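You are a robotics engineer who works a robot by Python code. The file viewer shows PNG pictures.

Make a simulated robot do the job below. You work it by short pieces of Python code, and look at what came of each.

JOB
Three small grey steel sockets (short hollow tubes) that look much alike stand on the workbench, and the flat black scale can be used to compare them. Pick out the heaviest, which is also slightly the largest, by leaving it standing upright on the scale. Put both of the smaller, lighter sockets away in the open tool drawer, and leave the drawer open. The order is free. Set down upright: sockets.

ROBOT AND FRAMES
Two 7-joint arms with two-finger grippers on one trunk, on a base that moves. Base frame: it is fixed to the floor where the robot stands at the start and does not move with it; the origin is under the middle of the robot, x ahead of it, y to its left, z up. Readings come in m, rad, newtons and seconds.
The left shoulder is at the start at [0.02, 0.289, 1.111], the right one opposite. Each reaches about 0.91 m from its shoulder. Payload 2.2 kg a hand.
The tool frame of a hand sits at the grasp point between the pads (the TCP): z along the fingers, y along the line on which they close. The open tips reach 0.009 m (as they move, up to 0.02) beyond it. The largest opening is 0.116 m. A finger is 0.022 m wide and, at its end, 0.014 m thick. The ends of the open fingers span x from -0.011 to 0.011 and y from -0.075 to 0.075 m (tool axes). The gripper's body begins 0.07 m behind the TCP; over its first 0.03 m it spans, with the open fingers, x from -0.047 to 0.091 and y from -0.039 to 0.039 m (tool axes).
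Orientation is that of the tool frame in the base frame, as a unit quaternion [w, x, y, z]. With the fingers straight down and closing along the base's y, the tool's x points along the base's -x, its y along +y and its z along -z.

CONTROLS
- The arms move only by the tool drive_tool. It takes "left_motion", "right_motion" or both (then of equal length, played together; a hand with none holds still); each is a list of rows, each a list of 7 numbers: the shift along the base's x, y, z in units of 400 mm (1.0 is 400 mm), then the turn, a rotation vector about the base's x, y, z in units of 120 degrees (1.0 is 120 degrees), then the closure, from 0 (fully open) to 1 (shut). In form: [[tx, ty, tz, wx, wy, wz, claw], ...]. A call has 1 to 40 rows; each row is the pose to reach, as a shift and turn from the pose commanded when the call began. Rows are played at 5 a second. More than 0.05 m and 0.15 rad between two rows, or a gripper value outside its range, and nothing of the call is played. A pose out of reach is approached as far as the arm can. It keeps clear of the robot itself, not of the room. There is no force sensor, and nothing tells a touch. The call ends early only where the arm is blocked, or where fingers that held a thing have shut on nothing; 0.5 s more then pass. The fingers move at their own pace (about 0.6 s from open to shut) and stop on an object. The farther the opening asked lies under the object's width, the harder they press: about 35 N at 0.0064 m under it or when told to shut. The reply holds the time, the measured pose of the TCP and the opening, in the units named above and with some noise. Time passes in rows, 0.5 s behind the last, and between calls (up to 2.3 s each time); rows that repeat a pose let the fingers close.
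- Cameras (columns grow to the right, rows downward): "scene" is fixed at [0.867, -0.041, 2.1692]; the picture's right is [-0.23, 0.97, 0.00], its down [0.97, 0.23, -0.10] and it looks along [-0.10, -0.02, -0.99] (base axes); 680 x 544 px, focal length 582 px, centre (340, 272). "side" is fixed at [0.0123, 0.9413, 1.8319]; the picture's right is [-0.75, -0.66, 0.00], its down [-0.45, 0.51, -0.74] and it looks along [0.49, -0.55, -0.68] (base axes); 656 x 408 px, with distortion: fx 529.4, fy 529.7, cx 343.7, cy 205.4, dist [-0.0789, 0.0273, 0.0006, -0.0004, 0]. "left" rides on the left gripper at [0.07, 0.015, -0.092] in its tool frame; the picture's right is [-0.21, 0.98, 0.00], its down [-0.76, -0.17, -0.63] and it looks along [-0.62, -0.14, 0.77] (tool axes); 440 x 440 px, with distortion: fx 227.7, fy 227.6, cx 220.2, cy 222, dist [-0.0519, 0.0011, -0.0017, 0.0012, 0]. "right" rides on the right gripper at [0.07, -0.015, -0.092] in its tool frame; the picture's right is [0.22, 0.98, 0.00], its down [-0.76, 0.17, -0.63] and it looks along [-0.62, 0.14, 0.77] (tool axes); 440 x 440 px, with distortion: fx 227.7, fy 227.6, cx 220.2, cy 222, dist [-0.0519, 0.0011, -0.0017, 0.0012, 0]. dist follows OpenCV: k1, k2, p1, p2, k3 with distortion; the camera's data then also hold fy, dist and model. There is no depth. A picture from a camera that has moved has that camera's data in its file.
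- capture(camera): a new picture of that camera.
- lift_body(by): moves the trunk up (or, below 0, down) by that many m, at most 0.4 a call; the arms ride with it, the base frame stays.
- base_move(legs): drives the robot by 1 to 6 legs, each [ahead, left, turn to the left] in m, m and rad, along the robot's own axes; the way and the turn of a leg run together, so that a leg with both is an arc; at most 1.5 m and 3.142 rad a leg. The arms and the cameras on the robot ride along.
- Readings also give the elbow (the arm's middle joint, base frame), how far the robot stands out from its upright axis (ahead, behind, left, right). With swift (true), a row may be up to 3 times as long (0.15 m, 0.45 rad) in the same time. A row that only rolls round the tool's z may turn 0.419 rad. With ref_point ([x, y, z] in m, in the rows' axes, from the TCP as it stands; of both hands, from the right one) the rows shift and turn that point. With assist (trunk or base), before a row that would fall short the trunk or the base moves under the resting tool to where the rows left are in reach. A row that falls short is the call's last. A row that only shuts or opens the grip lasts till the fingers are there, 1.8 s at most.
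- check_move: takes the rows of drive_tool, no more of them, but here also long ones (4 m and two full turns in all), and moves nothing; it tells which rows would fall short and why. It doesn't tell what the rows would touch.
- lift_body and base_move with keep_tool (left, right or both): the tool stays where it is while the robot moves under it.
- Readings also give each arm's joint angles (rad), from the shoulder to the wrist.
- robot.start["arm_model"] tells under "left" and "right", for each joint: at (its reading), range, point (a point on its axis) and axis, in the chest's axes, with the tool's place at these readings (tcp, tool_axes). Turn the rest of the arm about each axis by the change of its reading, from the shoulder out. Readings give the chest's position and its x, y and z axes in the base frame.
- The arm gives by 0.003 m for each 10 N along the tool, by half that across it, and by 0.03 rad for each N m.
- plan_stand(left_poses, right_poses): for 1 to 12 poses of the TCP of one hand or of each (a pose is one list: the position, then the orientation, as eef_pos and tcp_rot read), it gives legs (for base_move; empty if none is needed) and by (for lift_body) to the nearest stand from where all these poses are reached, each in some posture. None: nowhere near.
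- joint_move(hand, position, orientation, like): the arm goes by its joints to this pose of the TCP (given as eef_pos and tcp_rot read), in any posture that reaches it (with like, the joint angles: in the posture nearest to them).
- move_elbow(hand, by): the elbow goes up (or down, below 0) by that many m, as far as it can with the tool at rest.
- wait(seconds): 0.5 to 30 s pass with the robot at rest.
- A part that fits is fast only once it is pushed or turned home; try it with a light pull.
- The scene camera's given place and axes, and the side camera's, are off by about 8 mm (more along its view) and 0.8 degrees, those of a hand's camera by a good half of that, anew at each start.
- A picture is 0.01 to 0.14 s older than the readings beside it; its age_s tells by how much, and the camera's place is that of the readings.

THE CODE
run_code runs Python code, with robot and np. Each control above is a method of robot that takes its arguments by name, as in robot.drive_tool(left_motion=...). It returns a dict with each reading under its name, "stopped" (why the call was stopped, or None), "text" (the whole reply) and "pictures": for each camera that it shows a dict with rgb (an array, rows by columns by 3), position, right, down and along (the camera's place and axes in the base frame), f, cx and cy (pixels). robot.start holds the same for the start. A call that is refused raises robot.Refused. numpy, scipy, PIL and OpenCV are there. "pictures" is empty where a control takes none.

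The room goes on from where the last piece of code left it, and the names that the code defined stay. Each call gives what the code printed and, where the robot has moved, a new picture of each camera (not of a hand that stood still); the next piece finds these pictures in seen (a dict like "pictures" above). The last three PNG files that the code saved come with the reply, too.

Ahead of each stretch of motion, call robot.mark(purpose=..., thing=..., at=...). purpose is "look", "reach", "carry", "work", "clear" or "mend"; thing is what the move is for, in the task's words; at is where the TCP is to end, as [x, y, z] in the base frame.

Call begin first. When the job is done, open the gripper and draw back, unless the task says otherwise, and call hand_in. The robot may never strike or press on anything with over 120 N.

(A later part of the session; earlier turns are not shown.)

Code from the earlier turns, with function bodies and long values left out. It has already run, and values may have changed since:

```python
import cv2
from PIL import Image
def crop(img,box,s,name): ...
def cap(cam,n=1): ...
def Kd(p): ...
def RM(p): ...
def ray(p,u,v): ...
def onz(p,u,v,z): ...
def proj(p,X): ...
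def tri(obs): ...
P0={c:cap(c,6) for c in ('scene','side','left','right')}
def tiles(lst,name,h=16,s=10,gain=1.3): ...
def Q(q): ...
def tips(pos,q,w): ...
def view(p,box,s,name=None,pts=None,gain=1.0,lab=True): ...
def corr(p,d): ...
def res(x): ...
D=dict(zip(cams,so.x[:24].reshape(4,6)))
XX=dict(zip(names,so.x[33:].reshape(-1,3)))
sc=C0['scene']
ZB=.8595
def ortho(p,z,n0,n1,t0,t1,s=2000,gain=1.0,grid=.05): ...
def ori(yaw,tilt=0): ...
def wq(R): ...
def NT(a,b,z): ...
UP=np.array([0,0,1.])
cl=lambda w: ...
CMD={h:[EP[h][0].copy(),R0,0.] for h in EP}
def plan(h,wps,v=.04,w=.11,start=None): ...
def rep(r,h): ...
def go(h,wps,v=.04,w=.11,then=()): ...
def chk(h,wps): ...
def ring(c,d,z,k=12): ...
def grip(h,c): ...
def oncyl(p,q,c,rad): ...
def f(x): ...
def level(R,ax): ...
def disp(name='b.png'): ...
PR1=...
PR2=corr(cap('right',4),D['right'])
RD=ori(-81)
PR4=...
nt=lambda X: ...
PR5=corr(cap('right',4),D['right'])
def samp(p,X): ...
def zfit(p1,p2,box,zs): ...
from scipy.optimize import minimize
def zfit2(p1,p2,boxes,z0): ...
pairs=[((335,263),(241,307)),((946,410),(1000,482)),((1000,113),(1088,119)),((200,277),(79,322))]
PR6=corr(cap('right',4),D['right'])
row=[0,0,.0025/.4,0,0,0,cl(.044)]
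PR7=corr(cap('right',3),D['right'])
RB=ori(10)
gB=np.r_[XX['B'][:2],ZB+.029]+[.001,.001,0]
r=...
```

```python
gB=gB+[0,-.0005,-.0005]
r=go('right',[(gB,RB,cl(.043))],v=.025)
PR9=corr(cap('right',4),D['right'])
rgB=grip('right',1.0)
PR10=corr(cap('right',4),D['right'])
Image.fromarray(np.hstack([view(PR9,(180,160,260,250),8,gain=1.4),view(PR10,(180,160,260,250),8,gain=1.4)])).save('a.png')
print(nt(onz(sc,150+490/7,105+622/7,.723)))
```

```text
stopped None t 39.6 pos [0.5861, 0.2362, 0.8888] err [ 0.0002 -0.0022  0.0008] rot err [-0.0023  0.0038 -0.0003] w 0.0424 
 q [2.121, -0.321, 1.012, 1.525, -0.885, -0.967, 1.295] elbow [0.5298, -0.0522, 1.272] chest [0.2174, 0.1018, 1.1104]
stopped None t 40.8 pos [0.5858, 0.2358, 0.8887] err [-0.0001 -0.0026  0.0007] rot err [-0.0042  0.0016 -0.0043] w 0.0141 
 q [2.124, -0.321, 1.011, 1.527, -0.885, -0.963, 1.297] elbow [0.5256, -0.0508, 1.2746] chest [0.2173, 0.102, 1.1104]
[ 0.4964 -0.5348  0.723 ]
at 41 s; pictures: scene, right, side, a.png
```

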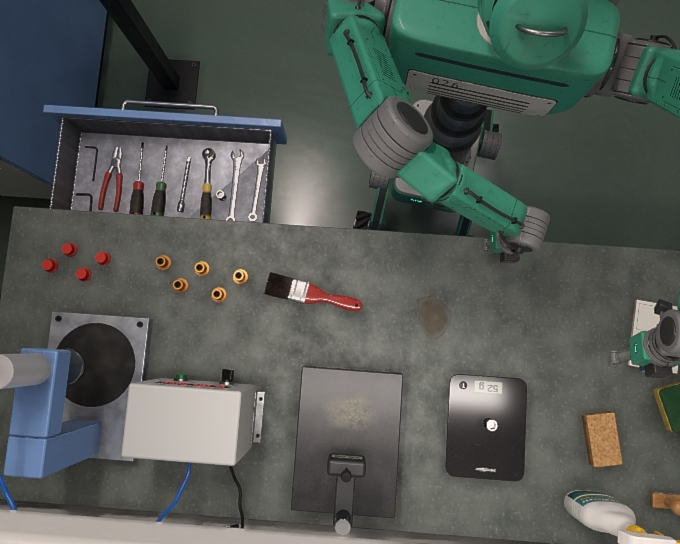

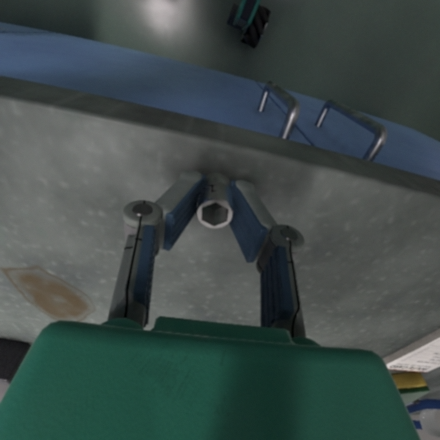

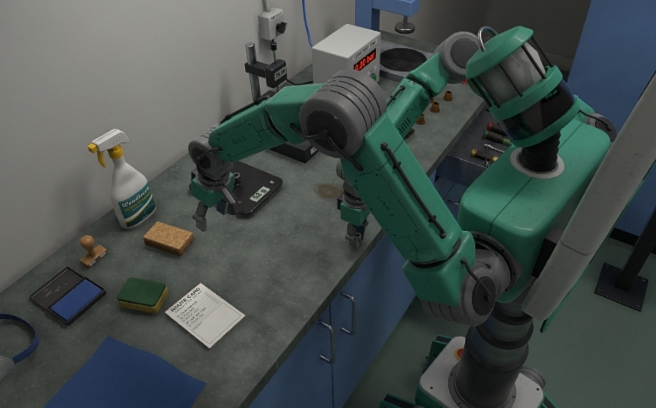

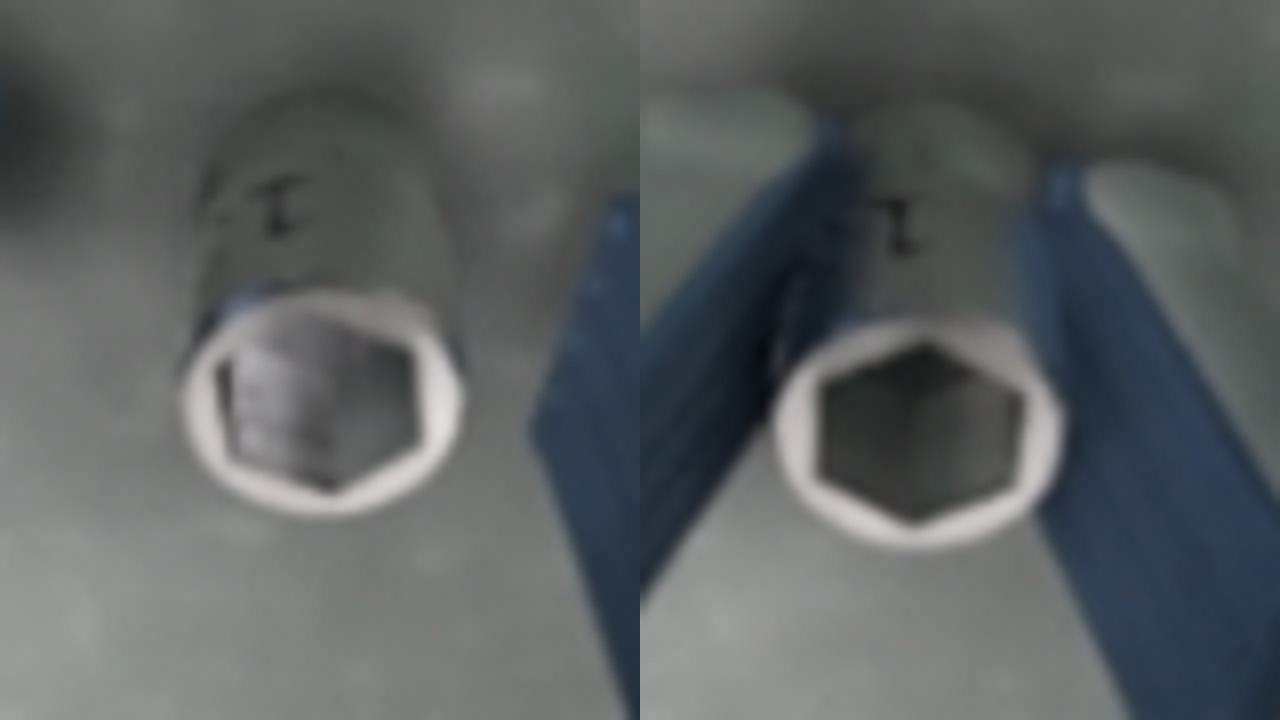

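```python
dB=NT(.436,-.538,.7226)
wps=[(gB+[0,-.002,.04],RB,1.),(gB+[.02,-.08,.07],ori(2),1.),(NT(.60,-.2,.96),ori(-38),1.),(NT(.455,-.495,.925),ori(-77),1.),(NT(.436,-.538,.85),RD,1.),(dB+.009*UP,RD,1.)]
rows=plan('right',wps,v=.043)
for dz in (.005,.0028,.0012):
    q=list(rows[-1]); q[2]-=dz/.4; rows.append(q)
tx=robot.check_move(right_motion=rows)['text']; print(len(rows),tx)
if tx.startswith('every'):
    robot.mark(purpose='carry',thing='smallest socket',at=list(map(float,dB)))
    r=robot.drive_tool(right_motion=rows); CMD['right']=[dB.copy(),RD,1.]; rep(r,'right')
    PR11=corr(cap('right',4),D['right']); print(PR11['position'])
    Image.fromarray(np.hstack([view(PR10,(180,155,260,245),8,gain=1.4),view(PR11,(180,155,260,245),8,gain=1.6)])).save('a.png')
```

```text
28 every row is in reach
stopped None t 47.3 pos [0.5152, -0.4637, 0.7236] err [-0.0007 -0.0018  0.001 ] rot err [-0.003   0.0026  0.003 ] w 0.0141 
 q [2.279, 0.7, -0.431, 2.012, -0.719, -0.099, 1.328] elbow [0.4537, -0.4341, 1.2674] chest [0.2169, 0.0969, 1.1102]
[ 0.4919 -0.3976  0.8138]
at 47 s; pictures: scene, right, side, a.png
```

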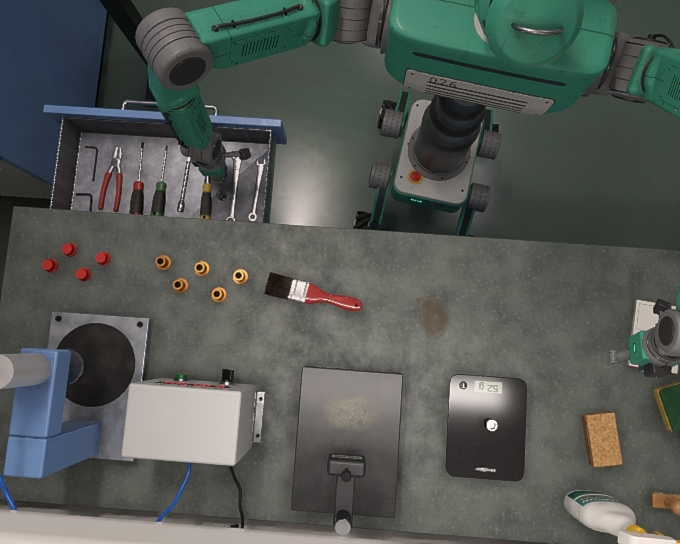

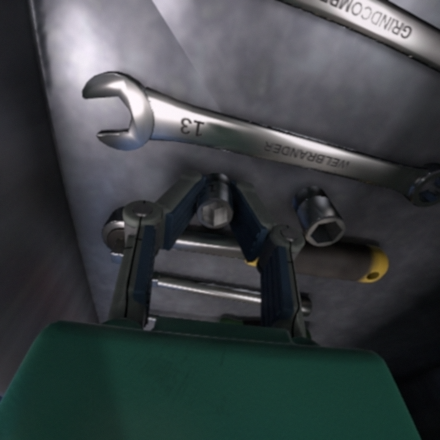

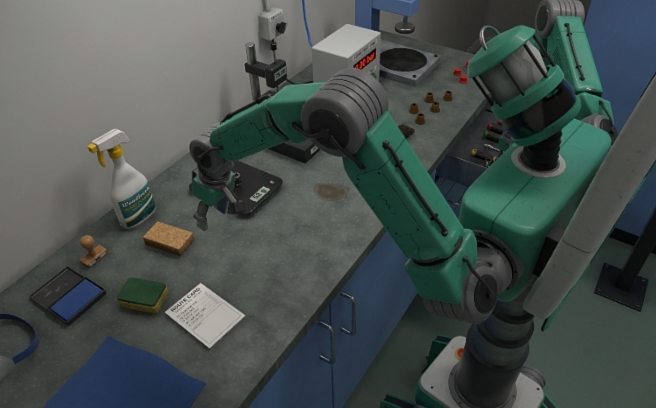

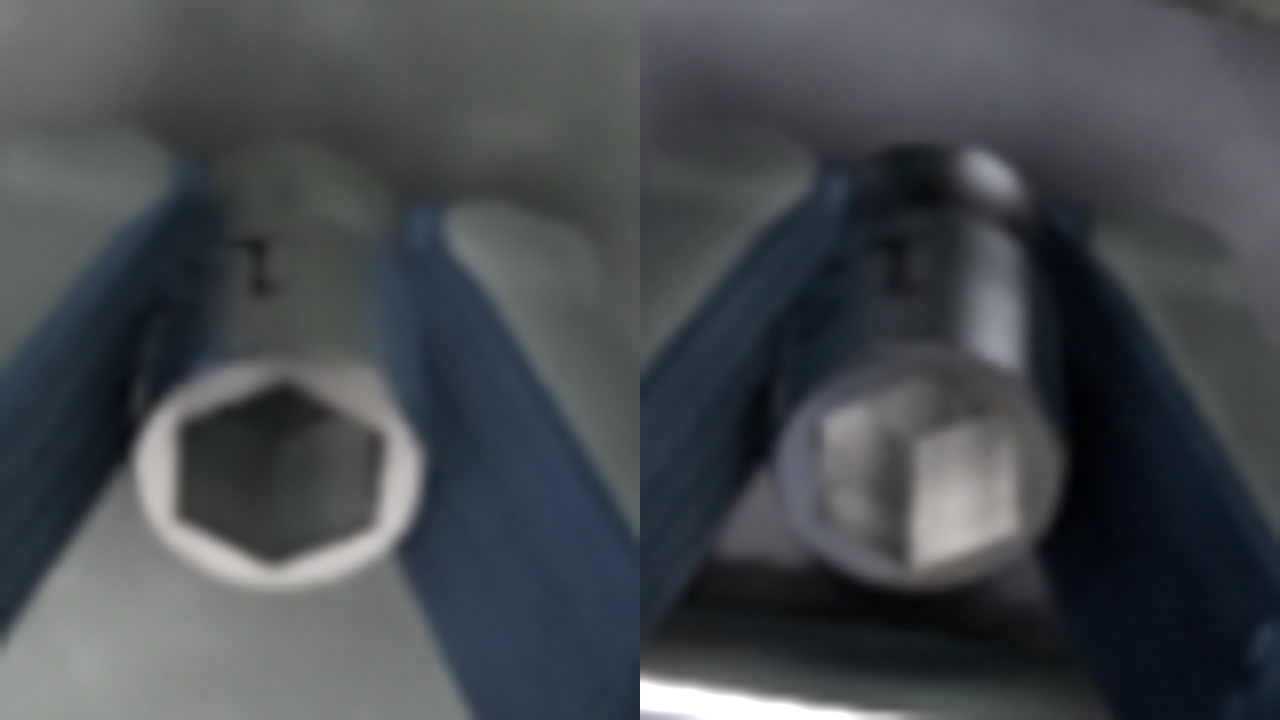

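```python
end=NT(.47,-.53,.97)
robot.mark(purpose='clear',thing='smallest socket',at=list(map(float,end)))
r=grip('right',cl(.040))
if r['right_grip_width']>.033:
    r=go('right',[(NT(.436,-.538,.79),RD,cl(.04)),(NT(.445,-.536,.86),RD,cl(.045)),(end,RD,0.)])
    p=corr(cap('right',4),D['right']); u,v=proj(p,NT(.465,-.538,.71))[0].astype(int)
    view(p,(u-80,max(v-60,0),u+80,v+60),6,'a.png',None,1.4)
    view(cap('left',4),(0,150,160,270),6,'b.png',None,1.6)
    ps=cap('scene',4); Image.fromarray(np.clip(np.abs(ps['rgb'].astype(int)-P0['scene']['rgb'])*4,0,255).astype(np.uint8)).save('c.png')
```

```text
stopped None t 48.1 pos [0.5148, -0.4637, 0.7237] err [-0.0011 -0.0018  0.0011] rot err [-0.003   0.0026  0.003 ] w 0.0385 
 q [2.281, 0.7, -0.431, 2.012, -0.719, -0.101, 1.326] elbow [0.4531, -0.4346, 1.2652] chest [0.2168, 0.0969, 1.1102]
stopped None t 50.3 pos [0.5452, -0.4494, 0.9716] err [-0.003  -0.0008  0.0016] rot err [-0.0017  0.0041  0.0015] w 0.1144 
 q [2.932, 0.431, -0.555, 2.077, -0.387, -0.686, 1.068] elbow [0.3247, -0.3575, 1.4241] chest [0.2149, 0.0973, 1.1098]
at 50 s; pictures: scene, right, side, a.png, b.png, c.png
```

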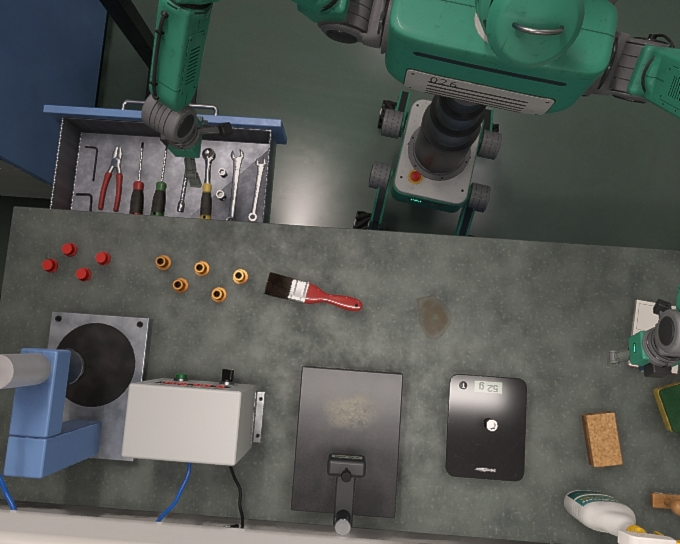

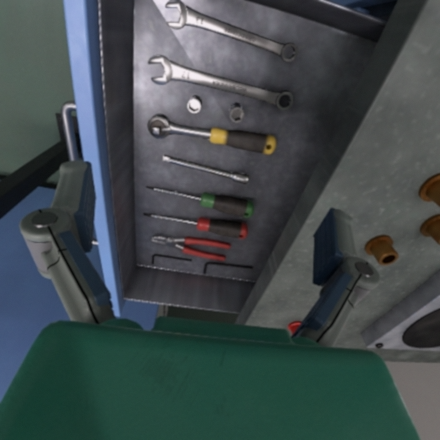

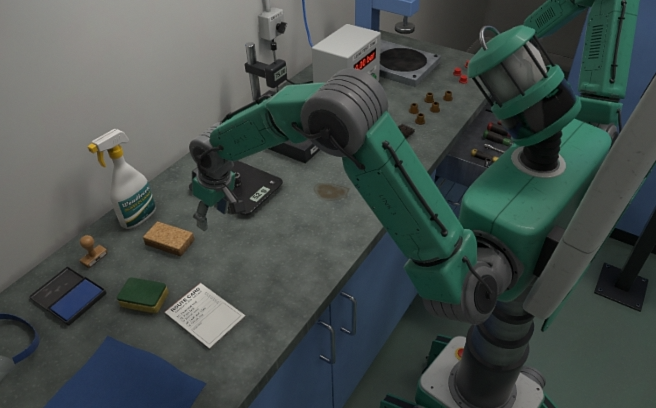

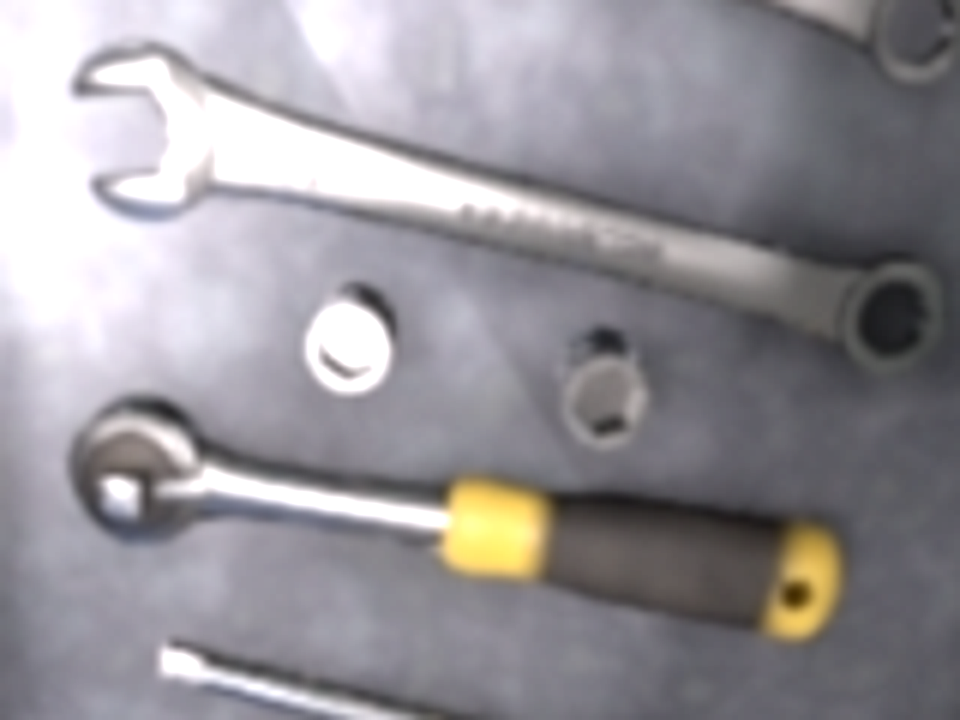

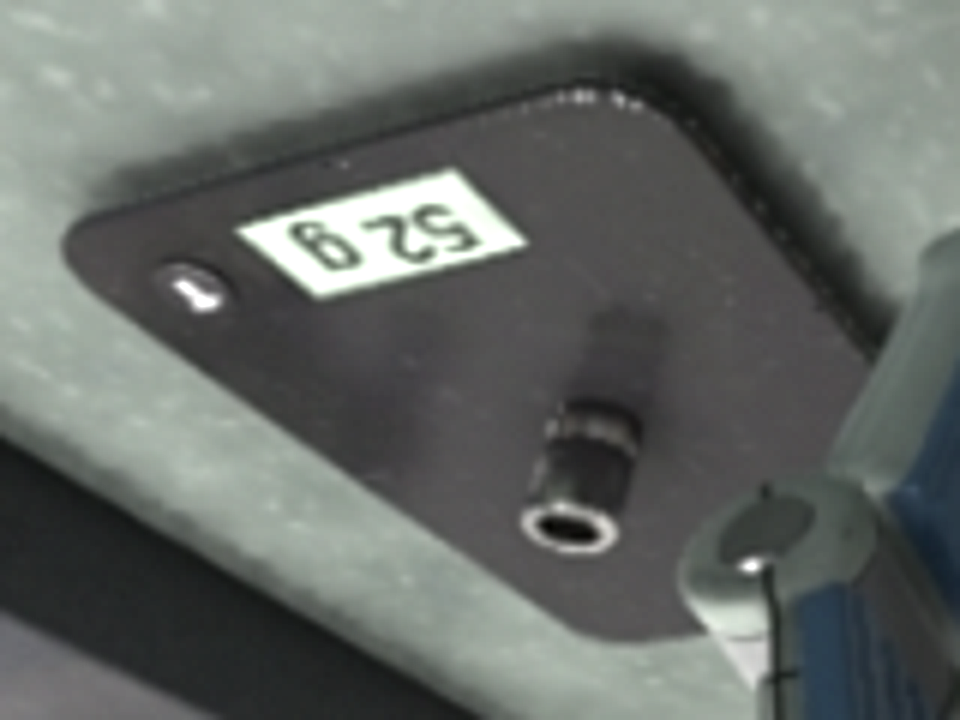

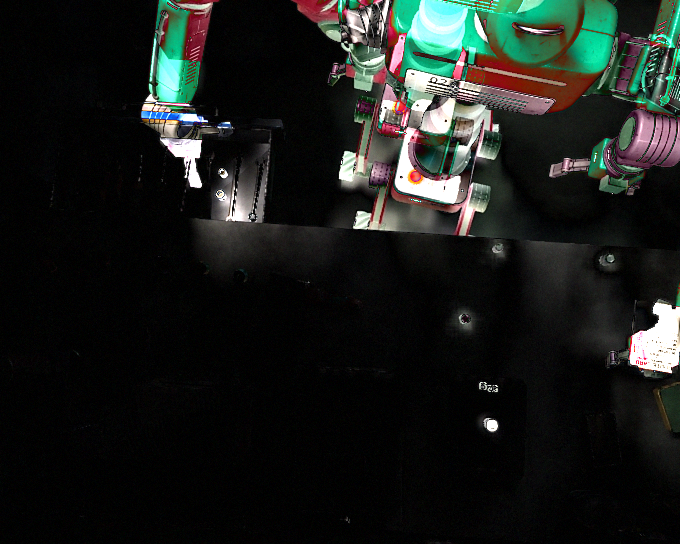

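Request:
hand_in()

```text
Handed in.
```

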